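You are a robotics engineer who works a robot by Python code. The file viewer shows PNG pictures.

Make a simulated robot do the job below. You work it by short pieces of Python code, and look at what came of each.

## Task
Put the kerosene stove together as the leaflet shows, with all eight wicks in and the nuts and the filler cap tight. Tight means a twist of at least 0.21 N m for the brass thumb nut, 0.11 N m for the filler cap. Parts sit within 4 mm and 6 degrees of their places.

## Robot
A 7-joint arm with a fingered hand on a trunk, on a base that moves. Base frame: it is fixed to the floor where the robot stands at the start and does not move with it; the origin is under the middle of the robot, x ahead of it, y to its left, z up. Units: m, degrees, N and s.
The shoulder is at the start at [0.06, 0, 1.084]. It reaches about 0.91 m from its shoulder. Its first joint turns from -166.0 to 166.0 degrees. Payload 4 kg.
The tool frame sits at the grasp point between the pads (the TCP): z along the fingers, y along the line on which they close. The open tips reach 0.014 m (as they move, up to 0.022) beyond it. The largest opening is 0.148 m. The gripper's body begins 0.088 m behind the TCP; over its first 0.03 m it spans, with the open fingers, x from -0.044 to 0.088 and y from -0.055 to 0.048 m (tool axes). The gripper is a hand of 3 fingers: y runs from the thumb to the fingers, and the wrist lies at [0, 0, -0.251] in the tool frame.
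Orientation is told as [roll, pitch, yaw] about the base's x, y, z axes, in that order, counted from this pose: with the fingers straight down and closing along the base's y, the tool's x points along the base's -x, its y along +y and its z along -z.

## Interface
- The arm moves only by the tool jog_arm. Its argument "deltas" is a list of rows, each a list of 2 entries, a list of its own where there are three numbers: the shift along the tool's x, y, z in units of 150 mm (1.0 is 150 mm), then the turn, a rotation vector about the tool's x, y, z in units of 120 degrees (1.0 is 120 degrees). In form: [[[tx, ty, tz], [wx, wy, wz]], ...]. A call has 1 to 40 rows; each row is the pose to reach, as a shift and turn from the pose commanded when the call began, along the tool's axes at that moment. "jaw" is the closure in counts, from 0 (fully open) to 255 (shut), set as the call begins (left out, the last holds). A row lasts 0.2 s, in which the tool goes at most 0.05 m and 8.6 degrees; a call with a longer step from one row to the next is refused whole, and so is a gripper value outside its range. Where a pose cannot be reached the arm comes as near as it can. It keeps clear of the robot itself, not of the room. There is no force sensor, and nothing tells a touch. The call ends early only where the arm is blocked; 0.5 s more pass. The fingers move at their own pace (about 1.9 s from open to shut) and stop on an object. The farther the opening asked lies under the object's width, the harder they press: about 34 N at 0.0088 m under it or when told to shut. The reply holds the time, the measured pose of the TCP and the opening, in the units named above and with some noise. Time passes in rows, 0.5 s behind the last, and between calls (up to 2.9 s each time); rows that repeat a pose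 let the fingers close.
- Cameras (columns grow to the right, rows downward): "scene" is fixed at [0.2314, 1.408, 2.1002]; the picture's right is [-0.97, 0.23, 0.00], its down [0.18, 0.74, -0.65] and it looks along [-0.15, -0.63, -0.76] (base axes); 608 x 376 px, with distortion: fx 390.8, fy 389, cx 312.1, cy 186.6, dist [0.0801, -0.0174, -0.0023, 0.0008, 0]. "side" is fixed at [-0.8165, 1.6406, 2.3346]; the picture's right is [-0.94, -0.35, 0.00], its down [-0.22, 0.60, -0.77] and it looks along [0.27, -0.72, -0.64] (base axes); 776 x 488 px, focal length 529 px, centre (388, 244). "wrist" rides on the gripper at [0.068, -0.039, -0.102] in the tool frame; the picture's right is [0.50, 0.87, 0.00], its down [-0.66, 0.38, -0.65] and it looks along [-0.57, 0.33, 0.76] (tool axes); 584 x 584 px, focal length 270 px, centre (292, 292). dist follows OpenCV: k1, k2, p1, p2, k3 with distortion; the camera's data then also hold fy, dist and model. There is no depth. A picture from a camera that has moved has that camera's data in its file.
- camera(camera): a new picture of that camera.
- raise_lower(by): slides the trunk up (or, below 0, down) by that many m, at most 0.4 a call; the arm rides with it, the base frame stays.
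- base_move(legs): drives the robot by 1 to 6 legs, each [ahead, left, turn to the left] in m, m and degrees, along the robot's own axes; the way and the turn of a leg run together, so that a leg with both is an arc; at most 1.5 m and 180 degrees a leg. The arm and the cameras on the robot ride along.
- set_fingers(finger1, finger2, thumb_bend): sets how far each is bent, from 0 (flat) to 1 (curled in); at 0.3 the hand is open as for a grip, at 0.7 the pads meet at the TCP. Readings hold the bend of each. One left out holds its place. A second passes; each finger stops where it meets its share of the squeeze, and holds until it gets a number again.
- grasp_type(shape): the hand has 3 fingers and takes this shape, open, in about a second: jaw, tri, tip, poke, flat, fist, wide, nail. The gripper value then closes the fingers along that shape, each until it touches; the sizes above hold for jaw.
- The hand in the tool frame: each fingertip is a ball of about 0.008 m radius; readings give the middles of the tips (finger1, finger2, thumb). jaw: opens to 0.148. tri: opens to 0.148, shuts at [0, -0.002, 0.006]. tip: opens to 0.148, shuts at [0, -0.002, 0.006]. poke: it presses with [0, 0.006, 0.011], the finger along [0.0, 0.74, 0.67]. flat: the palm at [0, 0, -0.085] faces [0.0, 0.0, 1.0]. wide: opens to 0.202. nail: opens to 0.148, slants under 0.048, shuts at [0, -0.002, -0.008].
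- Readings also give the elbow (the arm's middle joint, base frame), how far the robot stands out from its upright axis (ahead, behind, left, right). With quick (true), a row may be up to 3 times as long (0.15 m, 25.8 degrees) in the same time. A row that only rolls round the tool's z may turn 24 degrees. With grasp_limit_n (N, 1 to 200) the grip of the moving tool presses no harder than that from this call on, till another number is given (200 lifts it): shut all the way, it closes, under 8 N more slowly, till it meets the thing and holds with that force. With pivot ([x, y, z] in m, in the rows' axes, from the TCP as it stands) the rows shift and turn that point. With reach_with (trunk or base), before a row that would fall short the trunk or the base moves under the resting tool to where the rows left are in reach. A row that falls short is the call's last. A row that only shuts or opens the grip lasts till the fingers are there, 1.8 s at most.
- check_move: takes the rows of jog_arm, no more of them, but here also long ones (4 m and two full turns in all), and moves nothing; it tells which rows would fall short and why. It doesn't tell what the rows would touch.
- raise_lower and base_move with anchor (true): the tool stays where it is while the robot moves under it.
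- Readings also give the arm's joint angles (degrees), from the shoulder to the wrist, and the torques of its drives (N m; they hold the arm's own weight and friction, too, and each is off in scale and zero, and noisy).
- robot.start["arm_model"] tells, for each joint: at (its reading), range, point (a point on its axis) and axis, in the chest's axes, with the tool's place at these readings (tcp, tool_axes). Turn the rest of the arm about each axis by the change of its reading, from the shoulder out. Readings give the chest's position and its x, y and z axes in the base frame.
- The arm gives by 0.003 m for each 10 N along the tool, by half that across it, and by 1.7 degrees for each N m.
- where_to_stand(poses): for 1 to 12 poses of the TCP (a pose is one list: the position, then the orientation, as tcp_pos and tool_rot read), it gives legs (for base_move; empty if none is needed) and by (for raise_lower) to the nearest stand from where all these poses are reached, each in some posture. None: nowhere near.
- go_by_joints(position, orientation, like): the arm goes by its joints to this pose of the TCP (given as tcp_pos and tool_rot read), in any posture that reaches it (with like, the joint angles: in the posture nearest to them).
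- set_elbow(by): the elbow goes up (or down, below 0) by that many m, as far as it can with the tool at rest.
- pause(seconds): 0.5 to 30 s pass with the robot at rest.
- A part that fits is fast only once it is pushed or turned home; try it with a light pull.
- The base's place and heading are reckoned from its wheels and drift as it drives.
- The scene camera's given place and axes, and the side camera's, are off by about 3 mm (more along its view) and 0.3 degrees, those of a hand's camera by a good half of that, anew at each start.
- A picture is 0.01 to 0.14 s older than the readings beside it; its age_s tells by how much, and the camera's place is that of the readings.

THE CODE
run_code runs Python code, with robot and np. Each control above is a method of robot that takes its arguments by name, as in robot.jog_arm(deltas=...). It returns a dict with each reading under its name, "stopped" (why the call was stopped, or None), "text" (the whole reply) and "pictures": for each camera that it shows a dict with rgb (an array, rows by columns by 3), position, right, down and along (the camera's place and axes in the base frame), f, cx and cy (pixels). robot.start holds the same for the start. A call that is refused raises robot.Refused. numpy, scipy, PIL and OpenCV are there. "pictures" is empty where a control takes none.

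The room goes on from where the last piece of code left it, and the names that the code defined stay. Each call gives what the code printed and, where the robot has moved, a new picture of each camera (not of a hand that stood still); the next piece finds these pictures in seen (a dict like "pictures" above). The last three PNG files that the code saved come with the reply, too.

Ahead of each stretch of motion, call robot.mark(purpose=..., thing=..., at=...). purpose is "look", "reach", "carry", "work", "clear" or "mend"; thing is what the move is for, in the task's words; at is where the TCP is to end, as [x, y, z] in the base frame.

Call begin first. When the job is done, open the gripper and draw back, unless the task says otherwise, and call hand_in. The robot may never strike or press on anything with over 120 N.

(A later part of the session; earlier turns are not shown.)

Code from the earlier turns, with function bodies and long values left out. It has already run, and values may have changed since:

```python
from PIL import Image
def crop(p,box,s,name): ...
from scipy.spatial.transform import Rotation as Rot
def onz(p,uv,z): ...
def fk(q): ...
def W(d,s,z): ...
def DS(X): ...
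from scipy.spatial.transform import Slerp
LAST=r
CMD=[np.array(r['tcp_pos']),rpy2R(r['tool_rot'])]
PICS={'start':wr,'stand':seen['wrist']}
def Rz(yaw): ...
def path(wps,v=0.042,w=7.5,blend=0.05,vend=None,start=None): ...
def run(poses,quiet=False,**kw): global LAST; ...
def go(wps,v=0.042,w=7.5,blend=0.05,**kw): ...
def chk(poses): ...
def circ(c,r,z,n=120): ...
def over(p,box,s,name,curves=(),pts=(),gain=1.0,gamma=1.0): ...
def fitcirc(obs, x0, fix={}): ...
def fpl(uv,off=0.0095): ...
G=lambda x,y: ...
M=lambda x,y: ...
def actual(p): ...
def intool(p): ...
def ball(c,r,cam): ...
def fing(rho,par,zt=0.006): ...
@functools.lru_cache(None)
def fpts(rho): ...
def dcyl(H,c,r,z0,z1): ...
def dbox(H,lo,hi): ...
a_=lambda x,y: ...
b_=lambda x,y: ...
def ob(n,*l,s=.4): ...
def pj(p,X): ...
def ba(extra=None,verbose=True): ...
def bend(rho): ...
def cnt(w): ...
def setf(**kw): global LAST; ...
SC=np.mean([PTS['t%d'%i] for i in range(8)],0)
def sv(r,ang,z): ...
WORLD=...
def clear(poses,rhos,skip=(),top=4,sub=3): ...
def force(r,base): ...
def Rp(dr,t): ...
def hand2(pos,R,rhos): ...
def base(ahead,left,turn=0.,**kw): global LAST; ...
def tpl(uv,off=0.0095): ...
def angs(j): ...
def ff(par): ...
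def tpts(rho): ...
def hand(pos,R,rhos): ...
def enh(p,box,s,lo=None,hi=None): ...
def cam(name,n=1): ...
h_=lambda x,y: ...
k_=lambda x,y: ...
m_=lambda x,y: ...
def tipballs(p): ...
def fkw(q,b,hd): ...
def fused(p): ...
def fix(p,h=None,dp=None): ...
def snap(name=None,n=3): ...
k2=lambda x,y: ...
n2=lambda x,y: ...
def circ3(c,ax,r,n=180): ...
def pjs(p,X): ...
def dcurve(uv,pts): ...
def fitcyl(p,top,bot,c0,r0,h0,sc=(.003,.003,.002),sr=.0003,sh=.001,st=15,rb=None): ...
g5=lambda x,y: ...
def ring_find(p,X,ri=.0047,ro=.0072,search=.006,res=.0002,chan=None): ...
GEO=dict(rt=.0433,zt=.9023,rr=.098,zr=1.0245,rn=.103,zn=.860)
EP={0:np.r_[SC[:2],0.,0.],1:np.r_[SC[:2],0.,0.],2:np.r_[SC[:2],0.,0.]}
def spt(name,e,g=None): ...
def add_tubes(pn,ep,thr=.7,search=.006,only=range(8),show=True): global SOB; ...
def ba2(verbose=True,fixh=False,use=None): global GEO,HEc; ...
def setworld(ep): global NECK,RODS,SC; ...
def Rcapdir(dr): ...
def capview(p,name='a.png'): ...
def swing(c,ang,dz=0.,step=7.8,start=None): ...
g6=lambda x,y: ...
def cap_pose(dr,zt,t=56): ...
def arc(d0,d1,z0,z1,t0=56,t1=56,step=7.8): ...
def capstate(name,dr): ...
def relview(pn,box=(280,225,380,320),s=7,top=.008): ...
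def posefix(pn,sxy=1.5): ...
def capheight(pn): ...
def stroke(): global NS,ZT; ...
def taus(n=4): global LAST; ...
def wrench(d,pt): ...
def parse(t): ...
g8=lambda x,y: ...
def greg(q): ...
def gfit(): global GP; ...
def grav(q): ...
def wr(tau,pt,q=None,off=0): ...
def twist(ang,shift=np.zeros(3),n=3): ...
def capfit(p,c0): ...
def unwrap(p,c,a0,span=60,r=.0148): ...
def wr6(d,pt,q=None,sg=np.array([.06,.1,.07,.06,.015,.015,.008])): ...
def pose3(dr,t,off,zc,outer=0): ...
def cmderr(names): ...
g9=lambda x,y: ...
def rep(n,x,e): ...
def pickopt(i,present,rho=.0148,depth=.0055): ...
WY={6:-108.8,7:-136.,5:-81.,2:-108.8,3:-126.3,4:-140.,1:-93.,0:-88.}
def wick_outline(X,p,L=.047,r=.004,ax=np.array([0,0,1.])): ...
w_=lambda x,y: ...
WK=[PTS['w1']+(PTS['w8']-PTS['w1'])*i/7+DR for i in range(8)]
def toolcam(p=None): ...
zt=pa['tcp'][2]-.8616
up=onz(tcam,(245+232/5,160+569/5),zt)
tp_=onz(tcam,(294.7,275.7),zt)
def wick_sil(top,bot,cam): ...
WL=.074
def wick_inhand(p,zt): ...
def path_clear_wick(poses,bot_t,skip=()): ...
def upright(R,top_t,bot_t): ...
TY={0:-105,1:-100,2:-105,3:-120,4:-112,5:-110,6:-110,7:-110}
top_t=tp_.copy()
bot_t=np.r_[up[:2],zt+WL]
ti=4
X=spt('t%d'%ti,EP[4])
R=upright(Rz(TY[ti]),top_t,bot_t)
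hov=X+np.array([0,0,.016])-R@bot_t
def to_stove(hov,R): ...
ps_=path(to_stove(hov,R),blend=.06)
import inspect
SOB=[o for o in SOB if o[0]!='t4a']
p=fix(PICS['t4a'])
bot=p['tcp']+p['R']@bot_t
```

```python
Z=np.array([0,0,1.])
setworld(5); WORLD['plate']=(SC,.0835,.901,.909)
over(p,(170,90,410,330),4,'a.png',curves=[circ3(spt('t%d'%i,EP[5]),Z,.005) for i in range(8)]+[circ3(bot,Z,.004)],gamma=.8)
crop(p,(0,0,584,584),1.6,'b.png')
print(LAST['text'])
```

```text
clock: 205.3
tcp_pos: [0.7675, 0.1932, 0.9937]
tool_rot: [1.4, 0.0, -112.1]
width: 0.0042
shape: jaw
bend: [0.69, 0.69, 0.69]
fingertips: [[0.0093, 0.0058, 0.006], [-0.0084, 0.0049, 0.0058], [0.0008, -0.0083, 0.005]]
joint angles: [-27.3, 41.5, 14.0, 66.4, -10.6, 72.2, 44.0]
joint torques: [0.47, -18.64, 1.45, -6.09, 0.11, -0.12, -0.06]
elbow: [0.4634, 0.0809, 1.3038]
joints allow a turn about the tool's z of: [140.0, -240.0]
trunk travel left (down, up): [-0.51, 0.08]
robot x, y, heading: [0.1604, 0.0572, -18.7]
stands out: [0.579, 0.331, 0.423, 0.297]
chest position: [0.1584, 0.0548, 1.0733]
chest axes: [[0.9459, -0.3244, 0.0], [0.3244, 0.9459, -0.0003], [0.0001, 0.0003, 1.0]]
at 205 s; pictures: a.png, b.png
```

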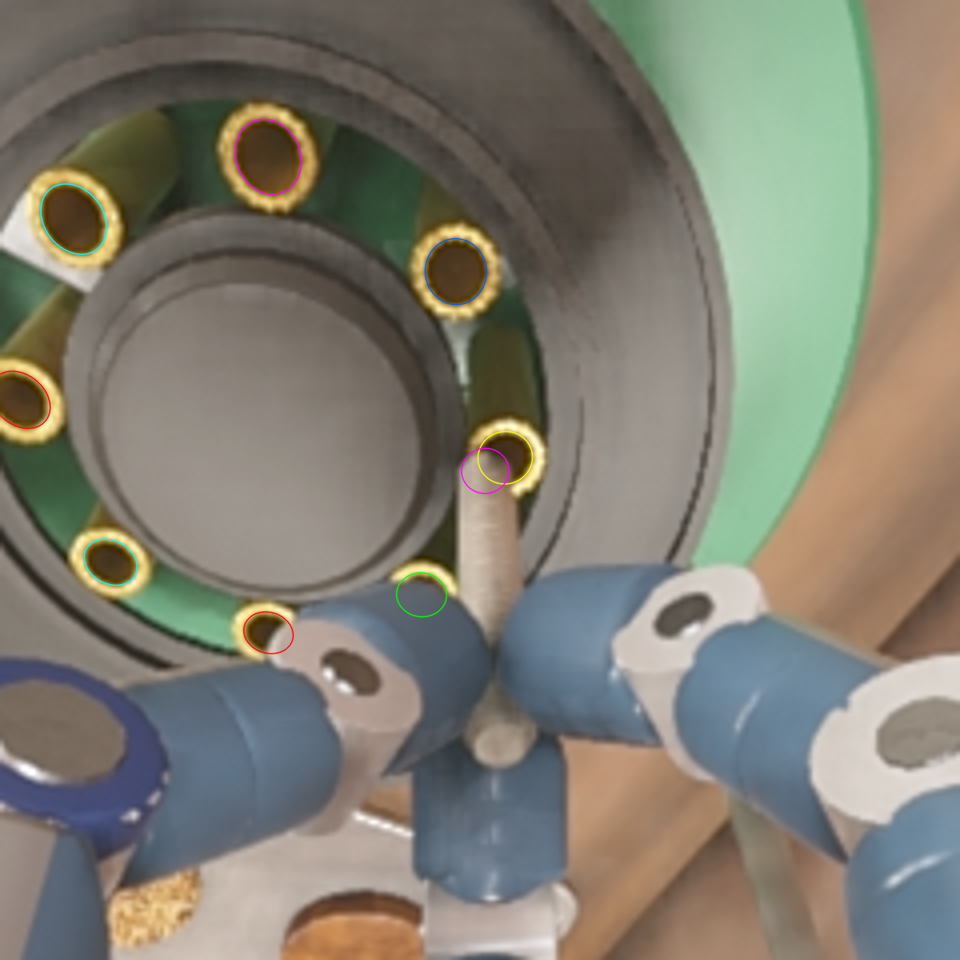

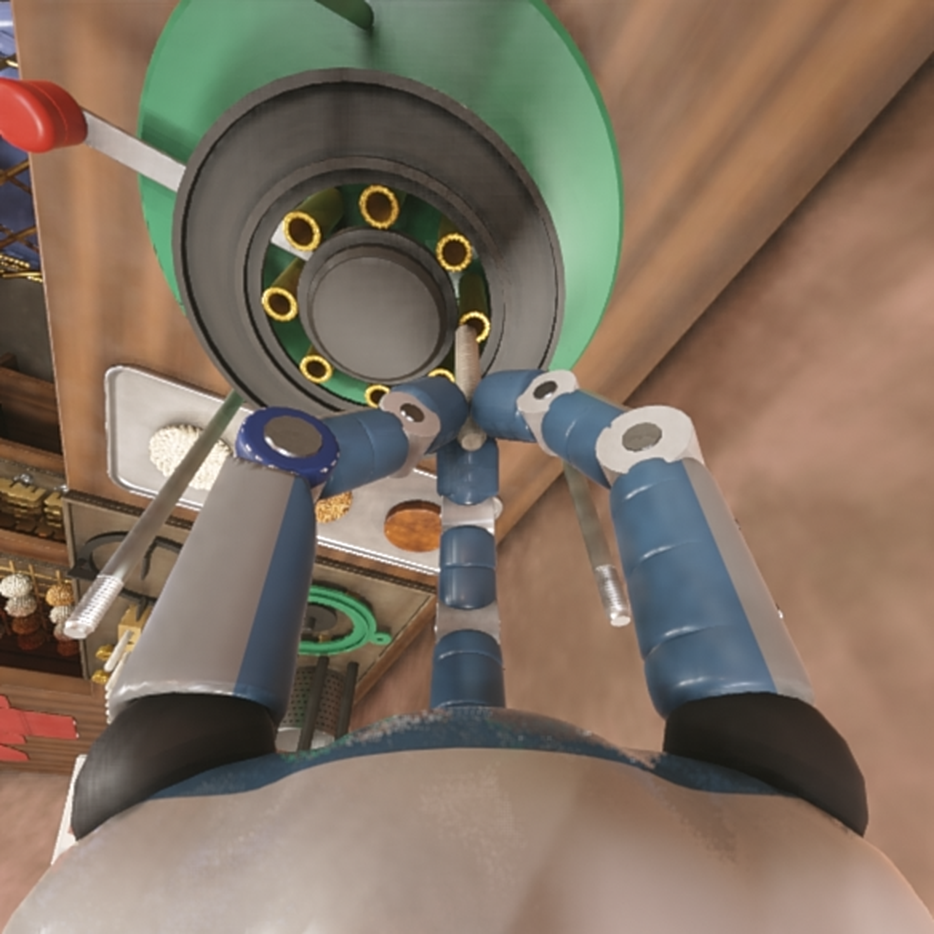

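```python
T=spt('t4',EP[5])
sh=T+np.array([0,0,.003])-bot
print(sh)
robot.mark(purpose='carry',thing='wick',at=(CMD[0]+sh+[0,0,-.055]).tolist())
go([(CMD[0]+sh,CMD[1])],v=.02)
p=snap('t4b')
add_tubes('t4b',5,thr=.55,search=.003)
q,dx=posefix('t4b'); print(dx)
bot=q['tcp']+q['R']@bot_t
print('bot-T',(DS(bot)-DS(T))*1000)
over(q,(230,140,350,300),6,'a.png',curves=[circ3(spt('t%d'%i,EP[5]),Z,.005) for i in [4]]+[circ3(bot,Z,.0026),circ3(bot+Z*.003,Z,.004)],gamma=.9)
crop(q,(230,140,350,300),6,'b.png')
```

```text
[ 0.0046 -0.0041 -0.013 ]
t 206.1 stopped None tcp [0.7718, 0.1863, 0.9804] ds [0.6706 0.4251 0.9804] rot [1.4, 0.0, -112.1] w 0.0042 bend [0.69, 0.69, 0.69]
   q [-26.8, 42.8, 13.7, 66.2, -10.7, 71.0, 43.3] tau [-0.02, -18.65, 1.18, -5.97, 0.02, -0.13, 0.0] err_mm [ 0.  -1.5  0.5] trunk [-0.51, 0.08]
t4b [(0, 0.84, [-0.5, -1.2]), (1, 0.75, [-0.5, -1.0]), (2, 0.94, [-0.5, -1.0]), (3, 0.93, [-0.3, -1.0]), (4, 0.73, [-0.3, -0.7]), (5, 0.41, [-0.4, -0.7]), (6, 0.69, [-0.7, -0.9]), (7, 0.8, [-0.3, -1.2])]
[ 0.6894  0.7225 -0.1549 -0.0267 -0.2005 -0.2527]
bot-T [ 1.508  -1.1096  3.7635]
at 206 s; pictures: scene, wrist, side, a.png, b.png
```

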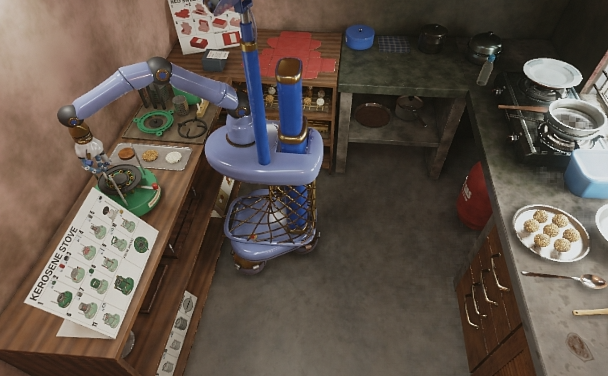

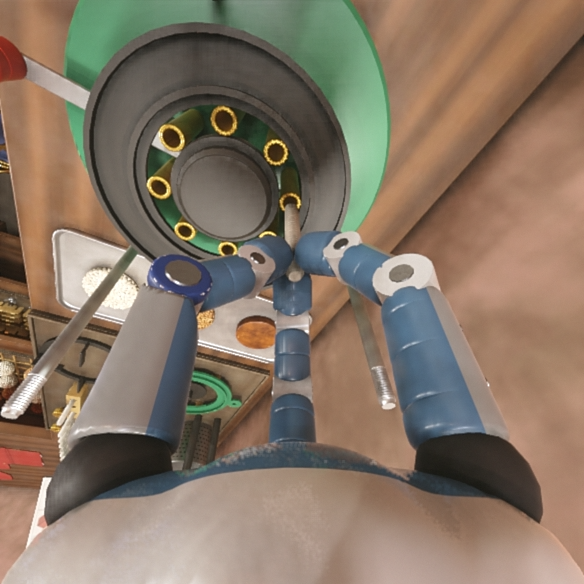

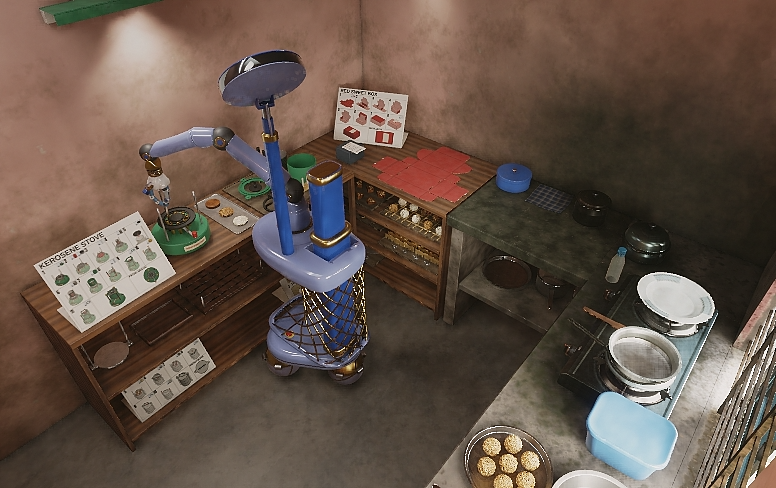

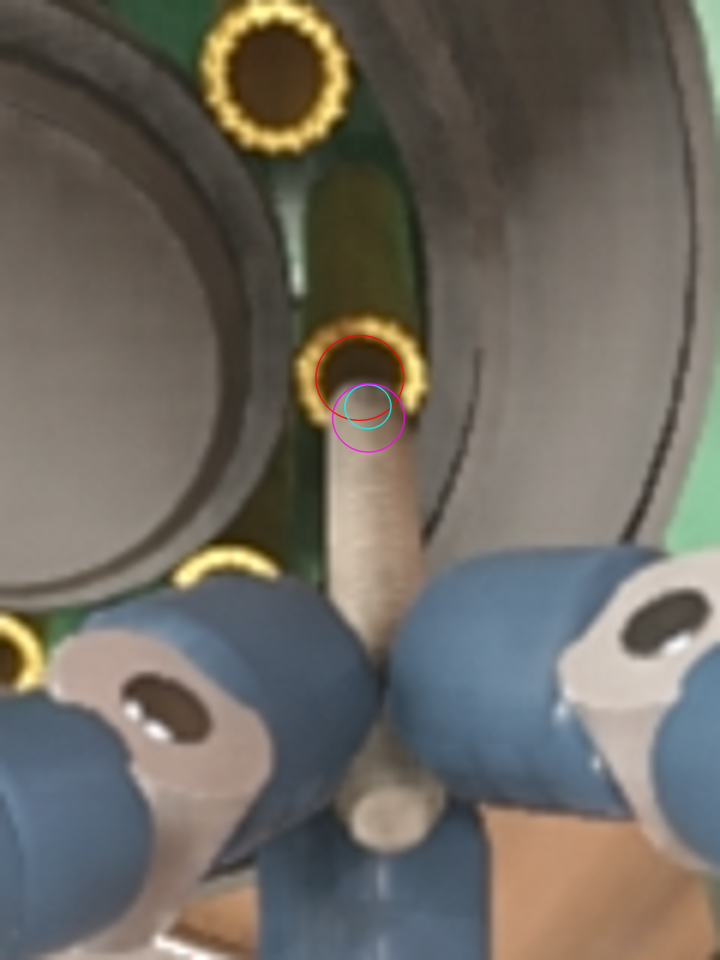

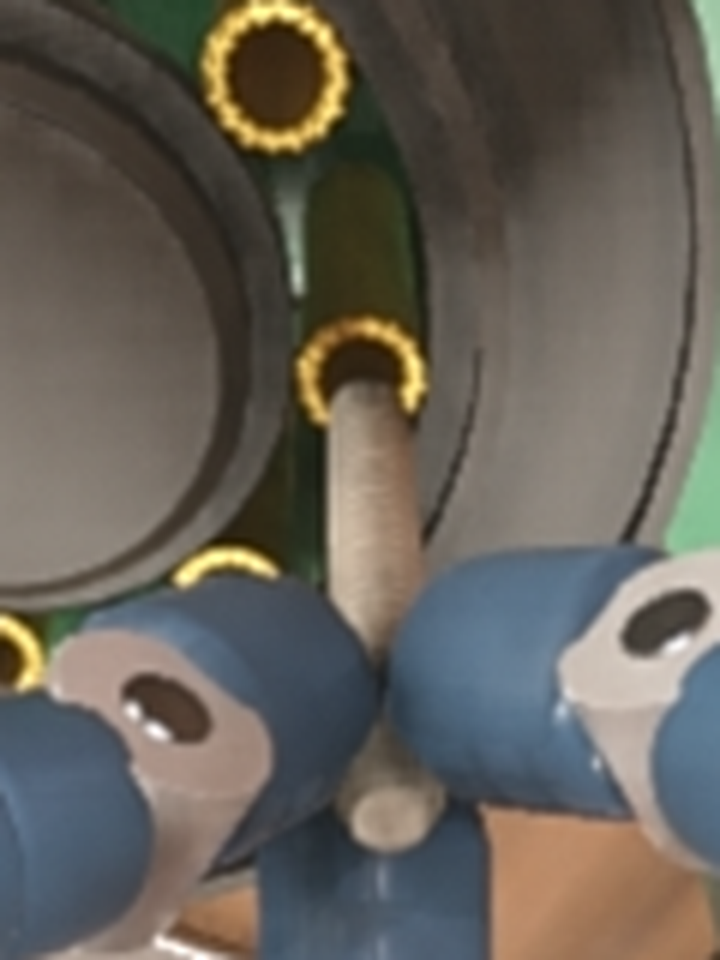

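```python
sh=T-bot; sh[2]=0
c0=CMD[0]+sh*.9
R=CMD[1]
run([(c0+[0,0,-.001],R),(c0+[0,0,-.004],R),(c0+[0,0,-.009],R),(c0+[0,0,-.016],R)])
p=snap('t4c')
add_tubes('t4c',5,thr=.55,search=.003)
q,dx=posefix('t4c'); print(dx)
bot=q['tcp']+q['R']@bot_t
print('bot-T',(DS(bot)-DS(T))*1000)
crop(q,(230,140,350,300),6,'b.png')
```

```text
t 207.4 stopped None tcp [0.7708, 0.1879, 0.9648] ds [0.6691 0.4263 0.9648] rot [1.4, 0.0, -112.1] w 0.0041 bend [0.69, 0.69, 0.69]
   q [-27.0, 43.3, 13.5, 68.2, -10.8, 68.4, 43.8] tau [0.34, -19.14, 1.42, -6.14, 0.08, -0.12, -0.04] err_mm [-0.  -1.2  0.9] trunk [-0.51, 0.08]
t4c [(0, 0.85, [0.0, -0.6]), (1, 0.78, [-0.0, -0.5]), (2, 0.94, [-0.0, -0.5]), (3, 0.94, [0.1, -0.4]), (4, 0.65, [0.3, -0.0]), (5, 0.22, [0.5, 1.7]), (6, 0.18, [0.7, 2.5]), (7, 0.83, [0.2, -0.5])]
[ 0.022   0.3607 -0.1586 -0.0552 -0.1851 -0.6222]
bot-T [ -0.3504  -0.1403 -12.9822]
at 207 s; pictures: scene, wrist, side, b.png
```

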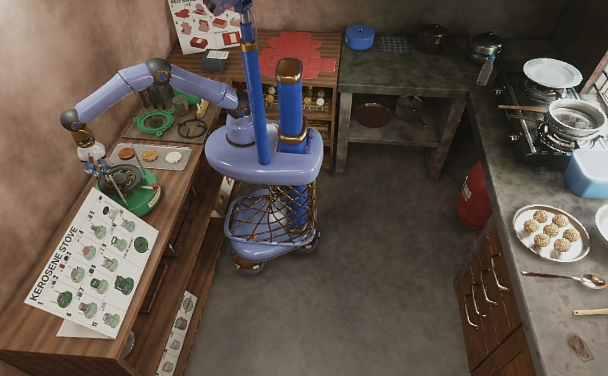

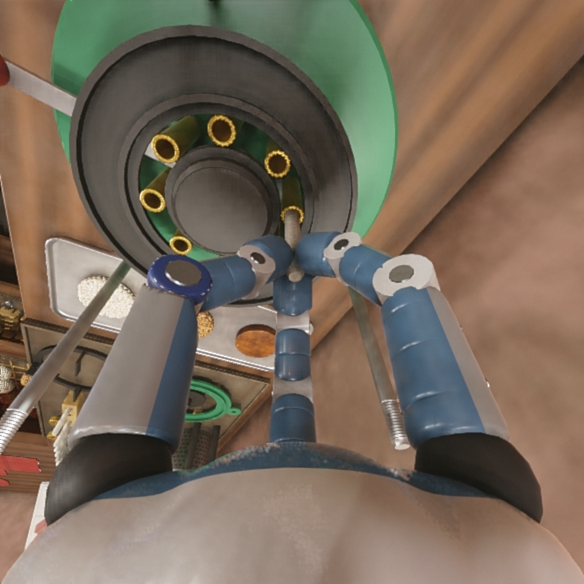

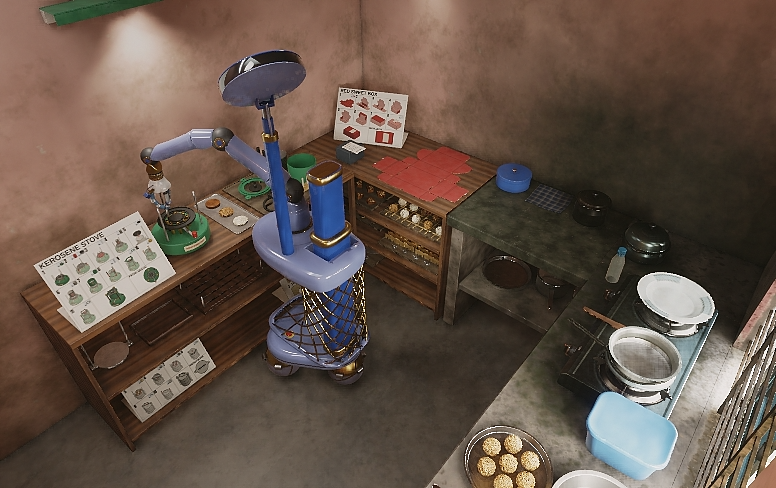

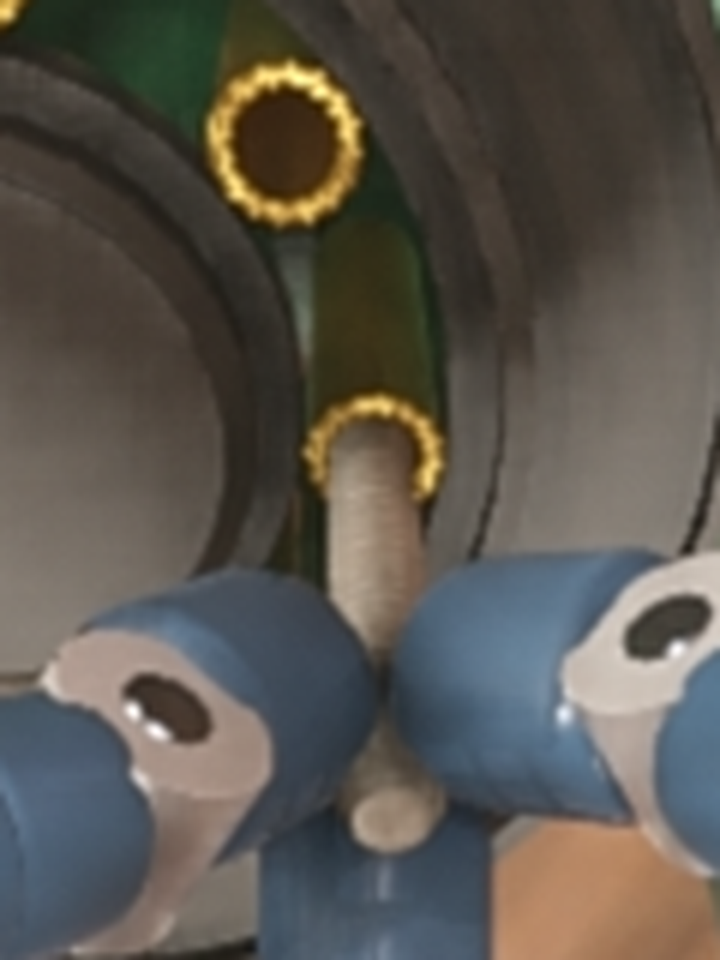

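```python
t0=taus(6)
c0=CMD[0].copy()
ps=path([(c0+[0,0,-.034],R)],v=.014)
clear(ps,.0115)
run(ps)
p=snap('t4d'); t1=taus(6)
print(t0,t1, DS(p['tcp']))
crop(p,(200,140,400,320),5,'b.png')
```

```text
tau [ -0.047 -18.538   1.285  -6.25    0.025  -0.062  -0.017] sd [0.079 0.042 0.056 0.062 0.021 0.02  0.016]
clear [('plate', np.float64(0.0065)), ('rodA', np.float64(0.0119)), ('rodB', np.float64(0.0219)), ('tank', np.float64(0.0675))]
t 211.6 stopped None tcp [0.7697, 0.19, 0.9299] ds [0.6674 0.4279 0.9299] rot [1.4, 0.0, -112.1] w 0.0049 bend [0.69, 0.69, 0.69]
   q [-27.3, 45.4, 13.0, 70.7, -11.2, 63.9, 44.3] tau [-0.27, -19.25, 1.59, -5.62, 0.23, -0.07, 0.0] err_mm [-1.1  0.9 -0. ] trunk [-0.51, 0.08]
tau [ -0.413 -18.718   1.74   -5.943   0.215  -0.033  -0.003] sd [0.07  0.086 0.104 0.057 0.016 0.007 0.009]
[ -0.0467 -18.5383   1.285   -6.25     0.025   -0.0617  -0.0167] [ -0.4133 -18.7183   1.74    -5.9433   0.215   -0.0333  -0.0033] [0.6682 0.4272 0.9302]
at 215 s; pictures: scene, wrist, side, b.png
```

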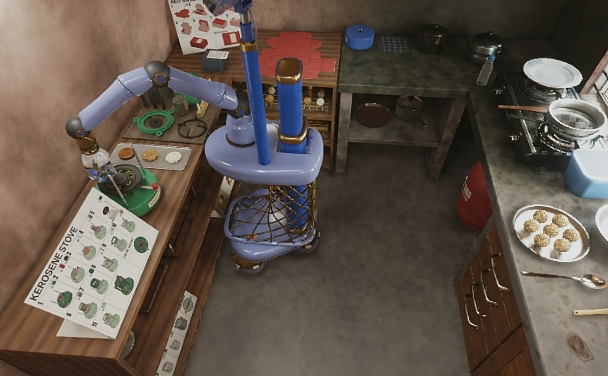

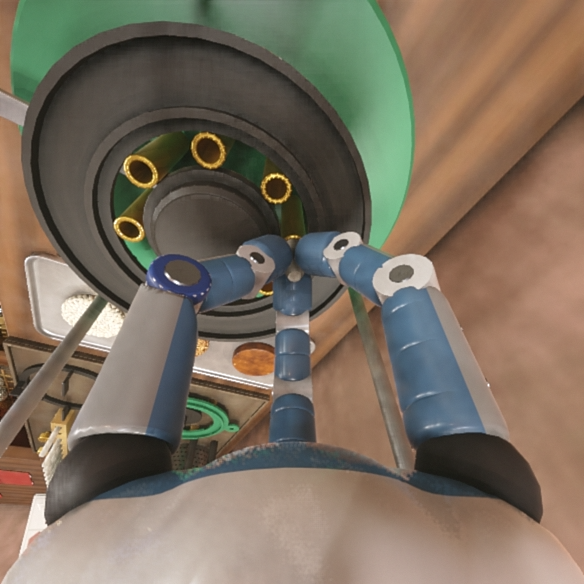

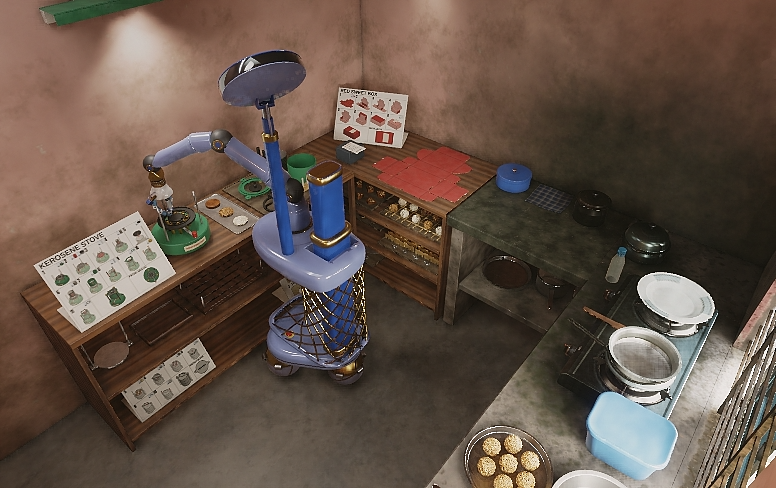

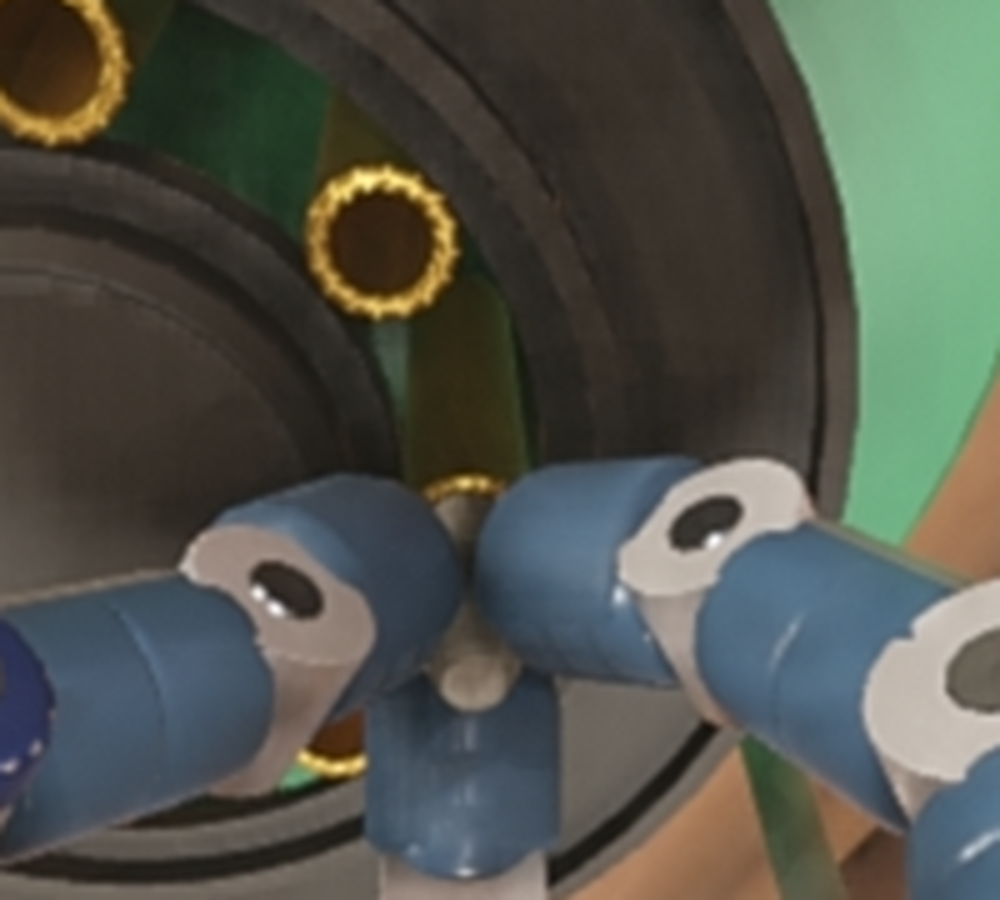

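```python
robot.mark(purpose='clear',thing='wick',at=(CMD[0]+[0,0,.09]).tolist())
print(cnt(.0136))
c0=CMD[0].copy()
run([(c0,R)],jaw=cnt(.0136))
p=snap('t4e')
crop(p,(200,140,400,320),5,'b.png')
```

```text
232
t 215.9 stopped None tcp [0.7696, 0.1902, 0.9301] ds [0.6672 0.4281 0.9301] rot [1.4, 0.0, -112.1] w 0.0126 bend [0.66, 0.67, 0.67]
   q [-27.2, 45.3, 13.0, 70.8, -11.2, 63.9, 44.3] tau [0.03, -18.84, 1.16, -5.99, 0.01, -0.06, -0.03] err_mm [-1.2  1.1  0.2] trunk [-0.51, 0.08]
at 216 s; pictures: scene, wrist, side, b.png
```

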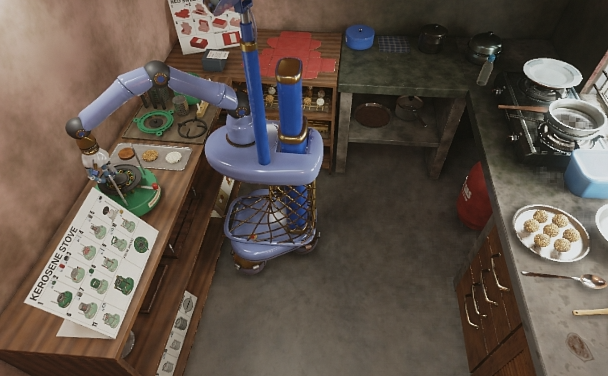

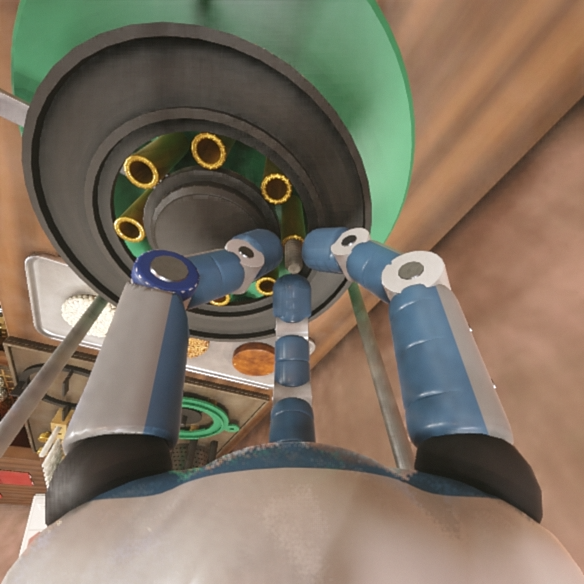

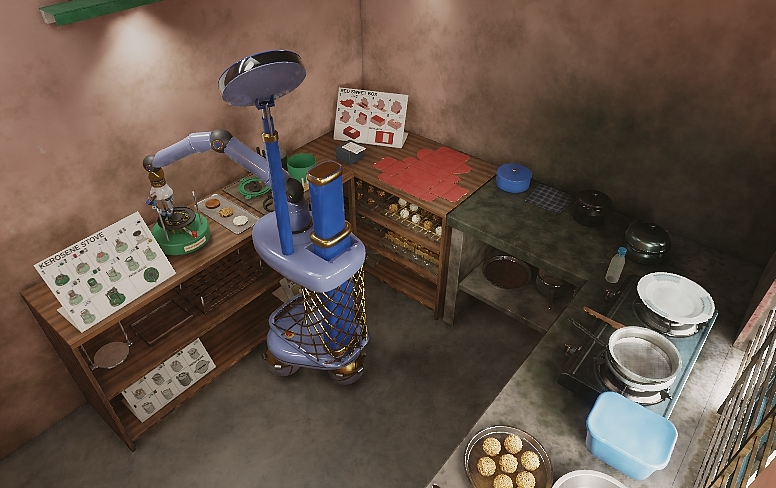

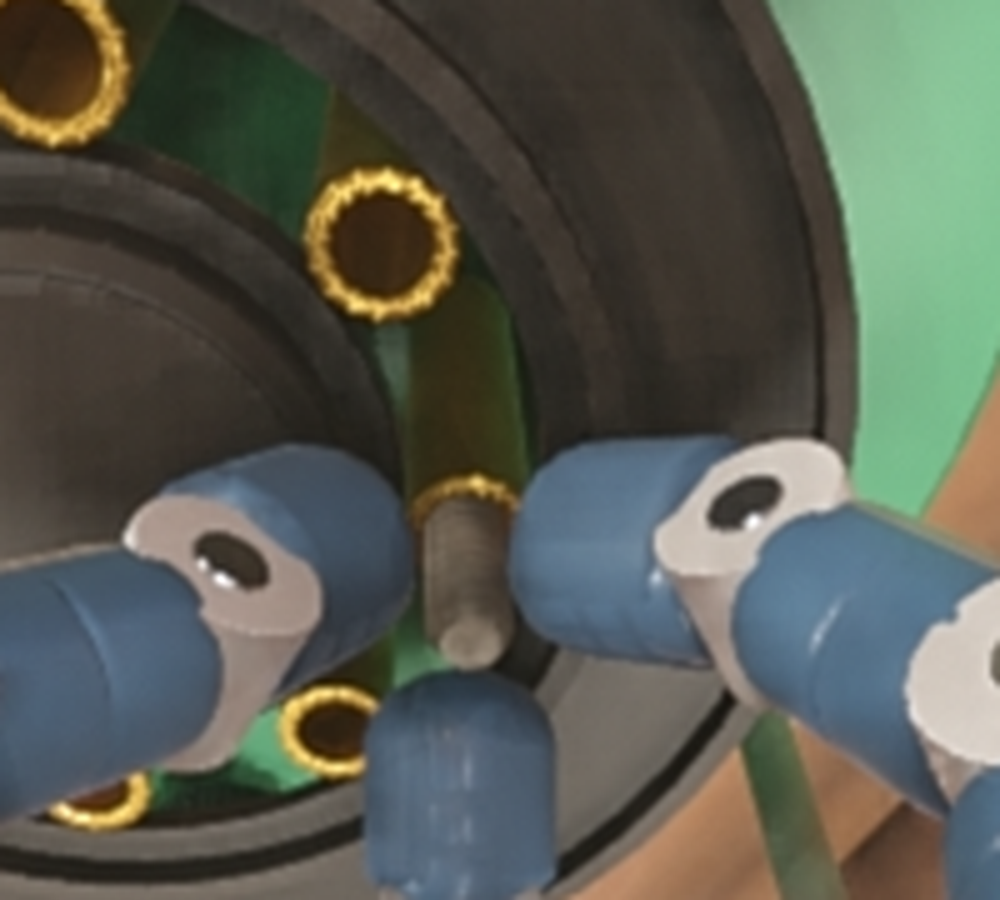

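```python
for z in (.93,.926,.922,.92,.918): print(z,pjs(p,[np.array([T[0],T[1],z])]))
print('obs',200+470/5-.5,140+641/5-.5)
print([DS(w).round(4) for w in WK]); print(WY,TY); print({k:(DS(v[0]).round(3).tolist(),v[1:]) for k,v in WORLD.items()})
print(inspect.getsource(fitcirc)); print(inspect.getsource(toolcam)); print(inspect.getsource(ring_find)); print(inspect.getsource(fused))
print(list(PICS)[-12:])
```

```text
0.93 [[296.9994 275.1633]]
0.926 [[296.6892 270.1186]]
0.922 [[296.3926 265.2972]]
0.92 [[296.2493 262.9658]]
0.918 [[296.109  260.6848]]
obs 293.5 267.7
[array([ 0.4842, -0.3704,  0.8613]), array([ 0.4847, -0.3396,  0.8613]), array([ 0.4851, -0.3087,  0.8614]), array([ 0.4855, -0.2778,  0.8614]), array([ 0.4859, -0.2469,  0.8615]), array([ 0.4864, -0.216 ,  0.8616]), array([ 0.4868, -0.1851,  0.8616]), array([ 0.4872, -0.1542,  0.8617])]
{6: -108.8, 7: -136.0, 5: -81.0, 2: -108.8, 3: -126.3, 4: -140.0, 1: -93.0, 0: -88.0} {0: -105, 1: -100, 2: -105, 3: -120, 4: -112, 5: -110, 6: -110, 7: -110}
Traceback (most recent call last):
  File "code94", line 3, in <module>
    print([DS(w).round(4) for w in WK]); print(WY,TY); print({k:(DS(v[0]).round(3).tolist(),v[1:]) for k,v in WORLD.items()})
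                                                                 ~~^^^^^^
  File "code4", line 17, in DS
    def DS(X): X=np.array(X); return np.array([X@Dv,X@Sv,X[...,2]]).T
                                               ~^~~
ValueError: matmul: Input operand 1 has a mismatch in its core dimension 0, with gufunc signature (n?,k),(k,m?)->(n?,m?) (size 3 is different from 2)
at 216 s; pictures: none, as the robot has not moved
```

```python
print({k:(DS([*v[0][:2],0]).round(3).tolist()[:2],np.round(v[1:],3).tolist()) for k,v in WORLD.items()})
print(list(PICS)[-12:])
```

```text
{'rodA': ([0.728, 0.407], [0.004, 0.84, 1.025]), 'rodB': ([0.587, 0.5], [0.004, 0.84, 1.025]), 'rodC': ([0.577, 0.331], [0.004, 0.84, 1.025]), 'plate': ([0.631, 0.413], [0.084, 0.901, 0.909]), 'tank': ([0.631, 0.413], [0.126, 0.78, 0.848]), 'inner': ([0.542, -0.185], [0.034, 0.787, 0.875]), 'outer': ([0.743, -0.272], [0.055, 0.787, 0.878]), 'green': ([0.586, -0.308], [0.076, 0.787, 0.889]), 'sp1': ([0.794, -0.192], [0.008, 0.787, 0.945]), 'sp2': ([0.746, -0.192], [0.008, 0.787, 0.945]), 'sp3': ([0.697, -0.19], [0.008, 0.787, 0.945]), 'w1': ([0.484, -0.37], [0.004, 0.79, 0.862]), 'w2': ([0.485, -0.34], [0.004, 0.79, 0.862]), 'w3': ([0.485, -0.309], [0.004, 0.79, 0.862]), 'w4': ([0.486, -0.278], [0.004, 0.79, 0.862]), 'w5': ([0.486, -0.247], [0.004, 0.79, 0.862]), 'w6': ([0.486, -0.216], [0.004, 0.79, 0.862]), 'w7': ([0.487, -0.185], [0.004, 0.79, 0.862]), 'w8': ([0.487, -0.154], [0.004, 0.79, 0.862]), 'box': ([0.54, -0.63], [0.085, 0.78, 0.88])}
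['c3d', 'c3e', 'c3f', 'w7a', 'w7b', 'w7c', 'w7d', 't4a', 't4b', 't4c', 't4d', 't4e']
at 216 s; pictures: none, as the robot has not moved
```

```python
WORLD.pop('w7',None)
def from_stove(i,R0=None):
    R0=CMD[1]; R1=Rz(WY[i]); c0=CMD[0]
    Rm=Slerp([0,1],Rot.from_matrix([R0,R1]))([.15,.9]).as_matrix()
    w=WK[i]
    return [(np.array([c0[0],c0[1],.99]),R0),(W(.668,.31,1.015),Rm[0]),(w+np.array([0,0,.085])+(W(.015,.03,0)-W(0,0,0)),Rm[1]),(w+np.array([0,0,.038]),R1)]
ps=path(from_stove(7),v=.046,w=8,blend=.04)
clear(ps,.0165,skip=('plate',),top=5); chk(ps); print(len(ps))
```

```text
clear [('rodA', np.float64(0.0148)), ('inner', np.float64(0.0201)), ('rodB', np.float64(0.025)), ('w8', np.float64(0.026)), ('rodC', np.float64(0.0337))]
every row is in reach
fingertips at the last pose, as now bent (base frame): [[0.425, -0.3, 0.893], [0.408, -0.316, 0.893], [0.402, -0.293, 0.893]]
17
at 216 s; pictures: scene, wrist, side
```

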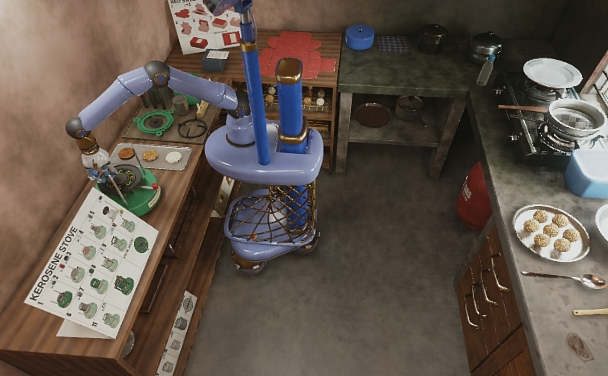

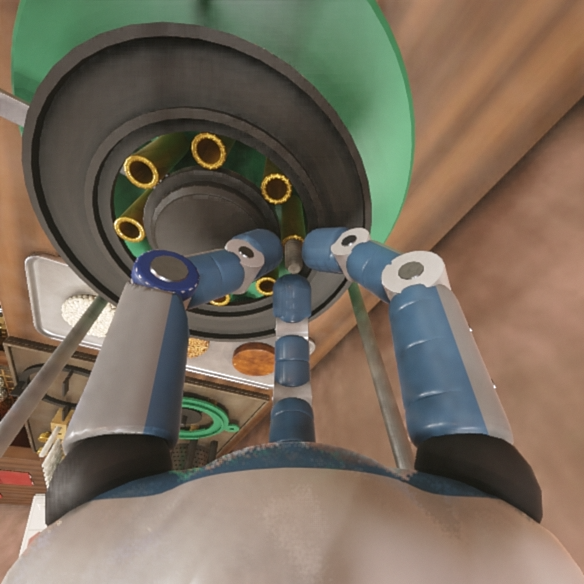

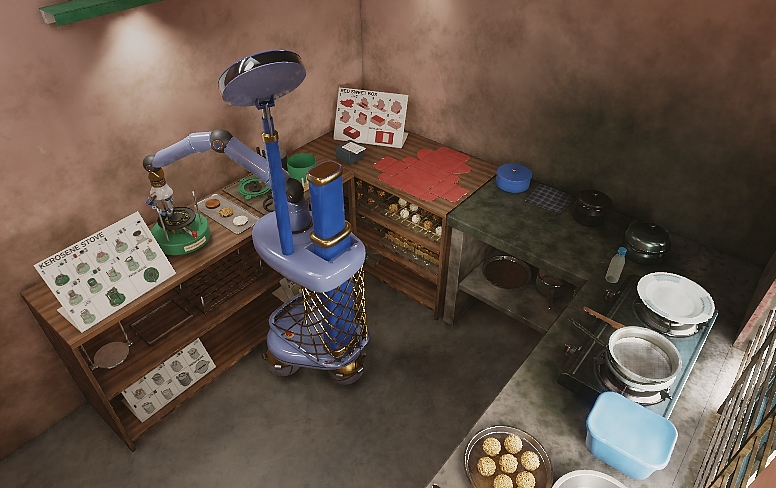

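```python
robot.mark(purpose='reach',thing='wick',at=WK[7].tolist())
run(ps)
p=snap('w8a')
print(cmderr(['w8a']))
def showw(p,i,name='a.png'):
    u=pjs(p,[WK[i]])[0]; box=(int(u[0])-50,int(u[1])-70,int(u[0])+50,int(u[1])+40)
    a=over(p,box,6,None,curves=wick_outline(WK[i],p)); b=over(p,box,6,None)
    Image.fromarray(np.hstack([a,b])).save(name); print('box',box,'pred',u)
showw(p,7)
```

```text
t 219.9 stopped None tcp [0.4109, -0.3035, 0.8989] ds [ 0.4868 -0.1549  0.8989] rot [0.0, 0.2, -135.8] w 0.0122 bend [0.67, 0.67, 0.67]
   q [33.1, 21.6, -9.3, 118.9, 5.3, 40.1, -19.1] tau [-0.38, -12.45, -0.37, -4.48, -0.06, -0.08, 0.01] err_mm [-0.6 -0.5 -0.8] trunk [-0.51, 0.08]
[[-0.878  -0.2713 -0.9425  0.1194  0.0081  0.2907]]
box (242, 163, 342, 273) pred [292.4313 233.6132]
at 220 s; pictures: scene, wrist, side, a.png
```

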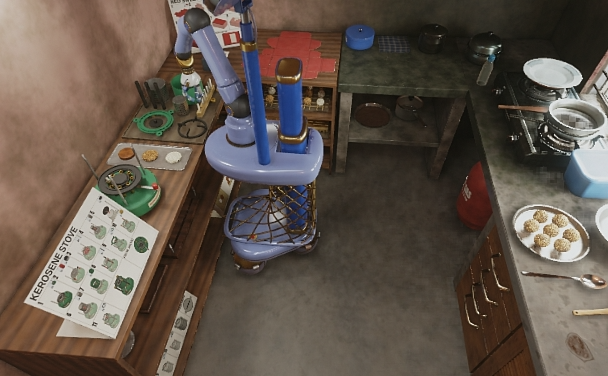

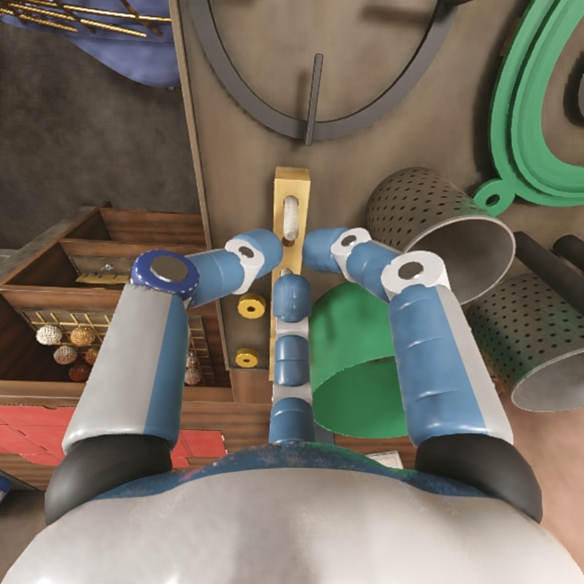

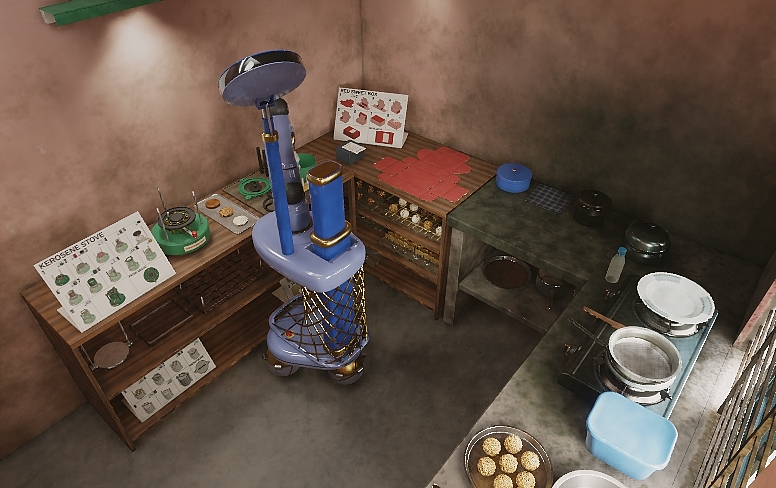

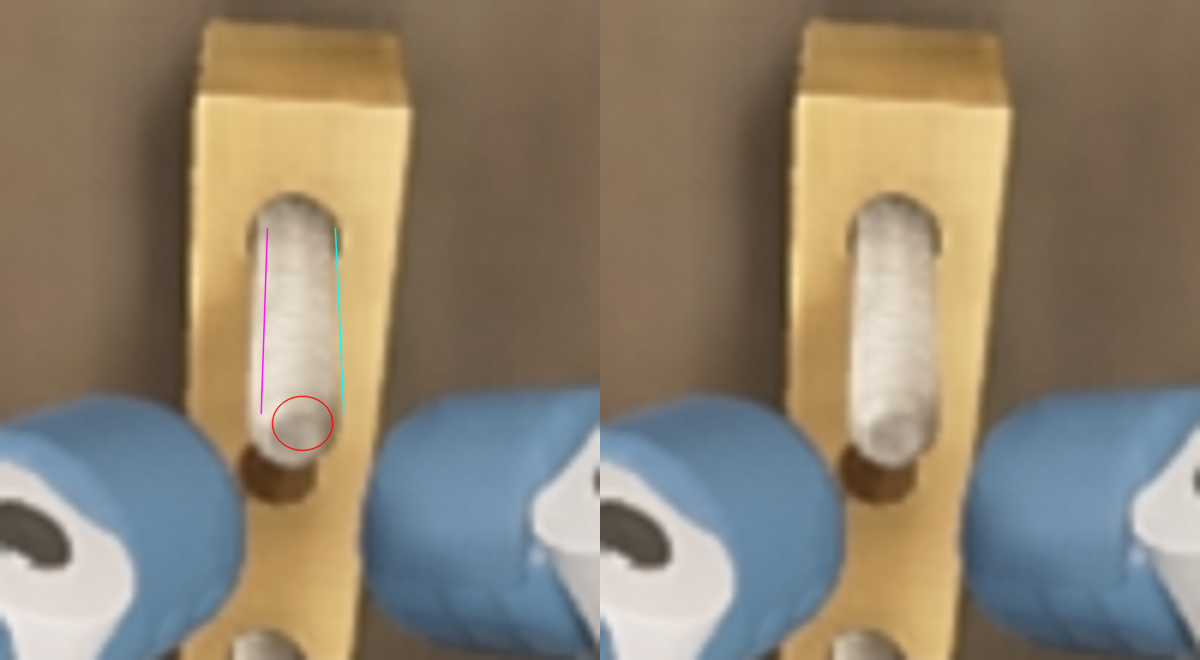

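```python
def pick_wick(i,p,uv):
    X=onz(p,np.array(uv),WK[i][2]); print('wick seen',((DS(X)-DS(WK[i]))*1000).round(1))
    R=CMD[1]; err=p['tcp']-CMD[0]
    g=X-R@np.array([0,.0012,0])-err*np.array([.7,.7,0]); g[2]=WK[i][2]
    robot.mark(purpose='reach',thing='wick',at=g.tolist())
    ps=[(g+[0,0,h],R) for h in(.024,.010,.002,0)]
    WORLD.pop('w%d'%(i+1),None); clear(ps,.0165,top=3)
    run(ps,quiet=True); run([(g,R),(g,R)],jaw=255,grasp_limit_n=12)
    return g
TOP0=np.array([-.0001,.0021,-.0006]); BOT0=np.array([.0001,.0002,.0734])
def carry_wick(g,k,ep=5,h=.006):
    R0=CMD[1]; R1=upright(Rz(TY[k]),TOP0,BOT0); T=spt('t%d'%k,EP[ep]); hov=T+np.array([0,0,h])-R1@BOT0
    Rm=Slerp([0,1],Rot.from_matrix([R0,R1]))([.2,.9]).as_matrix()
    wps=[(g+[0,0,.012],R0),(g+[0,0,.075],R0),(g+[0,0,.14]+W(.02,.05,0),Rm[0]),(W(.668,.31,1.025),Rm[1]),(np.array([hov[0],hov[1],1.018]),R1),(hov,R1)]
    ps=[(g+[0,0,.006],R0),(g+[0,0,.02],R0)]+path(wps[1:],v=.046,w=8,blend=.035,start=(g+[0,0,.02],R0))
    return ps,hov
g=pick_wick(7,p,(242+292/6,163+437/6))
ps,hov=carry_wick(g,3)
WORLD['in4']=(spt('t4',EP[5]),.0043,.9,.924)
clear(ps,.0115,top=4); path_clear_wick(ps,BOT0,skip=('plate',))
p=snap('w8b'); crop(p,(230,170,350,300),6,'b.png')
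```

```text
wick seen [-0.9 -1.5  0. ]
clear [('inner', np.float64(0.0102)), ('w6', np.float64(0.0168)), ('w5', np.float64(0.0449))]
t 222.2 stopped None tcp [0.4102, -0.3028, 0.8626] ds [ 0.4859 -0.1545  0.8626] rot [0.0, -0.1, -135.7] w 0.0055 bend [0.7, 0.69, 0.68]
   q [33.9, 26.1, -8.5, 120.3, 6.6, 34.0, -20.2] tau [0.04, -12.87, -0.31, -4.23, 0.0, -0.03, -0.01] err_mm [0.2 0.3 0.9] trunk [-0.51, 0.08]
clear [('inner', np.float64(0.0104)), ('w6', np.float64(0.0221)), ('rodB', np.float64(0.027)), ('rodA', np.float64(0.0385))]
wick clear in4 0.022
at 222 s; pictures: scene, wrist, side, b.png
```

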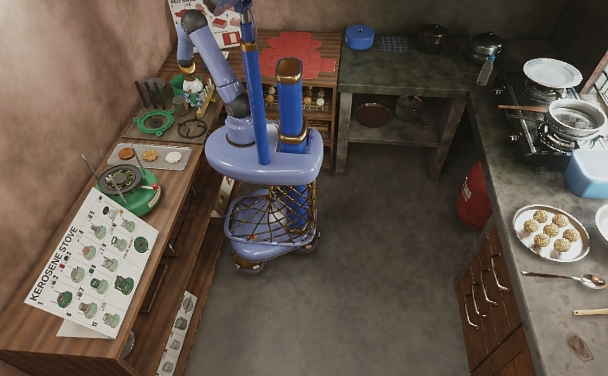

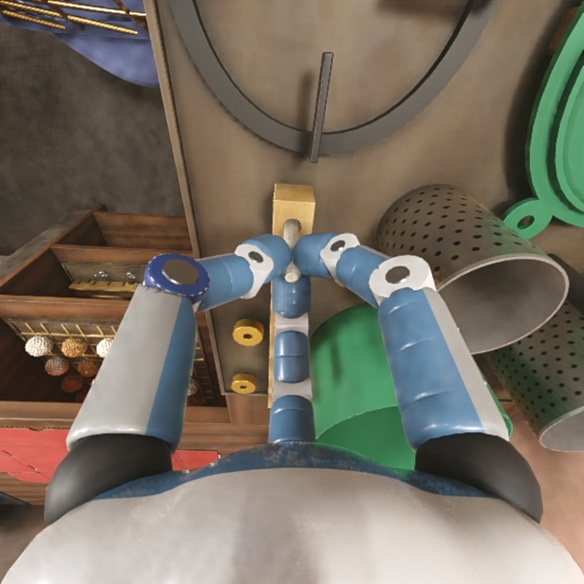

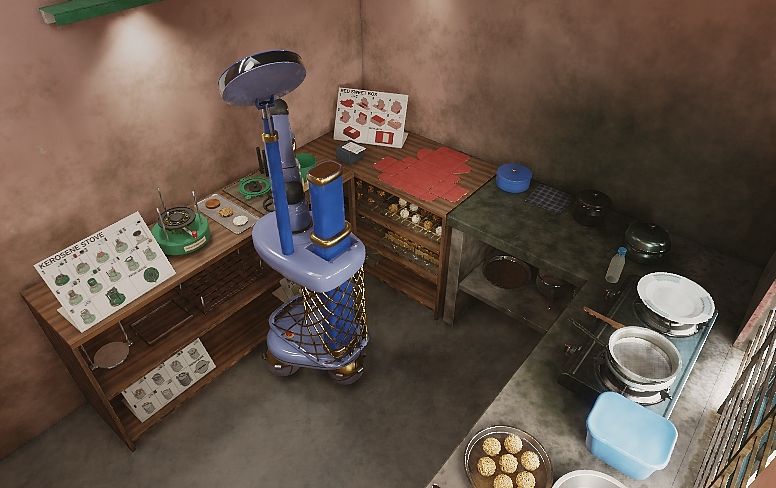

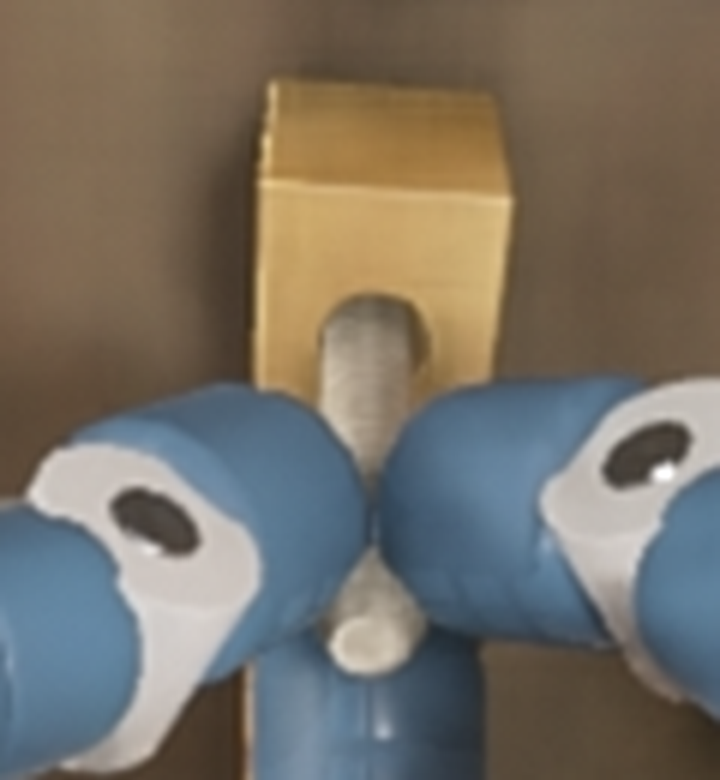

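```python
robot.mark(purpose='carry',thing='wick',at=(hov-[0,0,.052]).tolist())
run(ps)
def look_tube(name,k,ep=5,only=None):
    p=snap(name); done=[int(a[2:]) for a in WORLD if a[:2]=='in']
    add_tubes(name,ep,thr=.6,search=.003,only=[i for i in range(8) if i not in done])
    q,dx=posefix(name); print('posefix',dx.round(2))
    box=(250,160,340,300)
    b=q['tcp']+q['R']@BOT0; t=q['tcp']+q['R']@TOP0
    a=over(q,box,7,None,curves=[circ3(spt('t%d'%k,EP[ep]),Z,.005),circ3(b,Z,.0026),circ3(b+Z*.003,Z,.004),circ3(t,Z,.0026)],gamma=.9); c=over(q,box,7,None,gamma=.9)
    Image.fromarray(np.hstack([a,c])).save('a.png'); print('model bot edge',wick_sil(TOP0,BOT0,toolcam()),'top',pjs(toolcam(),[TOP0]))
    return q
q=look_tube('t3a',3)
```

```text
t 226.7 stopped None tcp [0.7594, 0.2194, 0.9844] ds [0.6482 0.4524 0.9844] rot [1.4, -0.4, -119.9] w 0.0054 bend [0.7, 0.69, 0.68]
   q [-29.9, 42.7, 15.0, 66.1, -12.0, 72.0, 55.7] tau [0.52, -17.63, 1.62, -6.24, 0.07, -0.13, -0.04] err_mm [0.8 0.4 1.3] trunk [-0.51, 0.08]
Traceback (most recent call last):
  File "code99", line 12, in <module>
    q=look_tube('t3a',3)
  File "code99", line 4, in look_tube
    p=snap(name); done=[int(a[2:]) for a in WORLD if a[:2]=='in']
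                        ~~~^^^^^^^
ValueError: invalid literal for int() with base 10: 'ner'
at 227 s; pictures: scene, wrist, side
```

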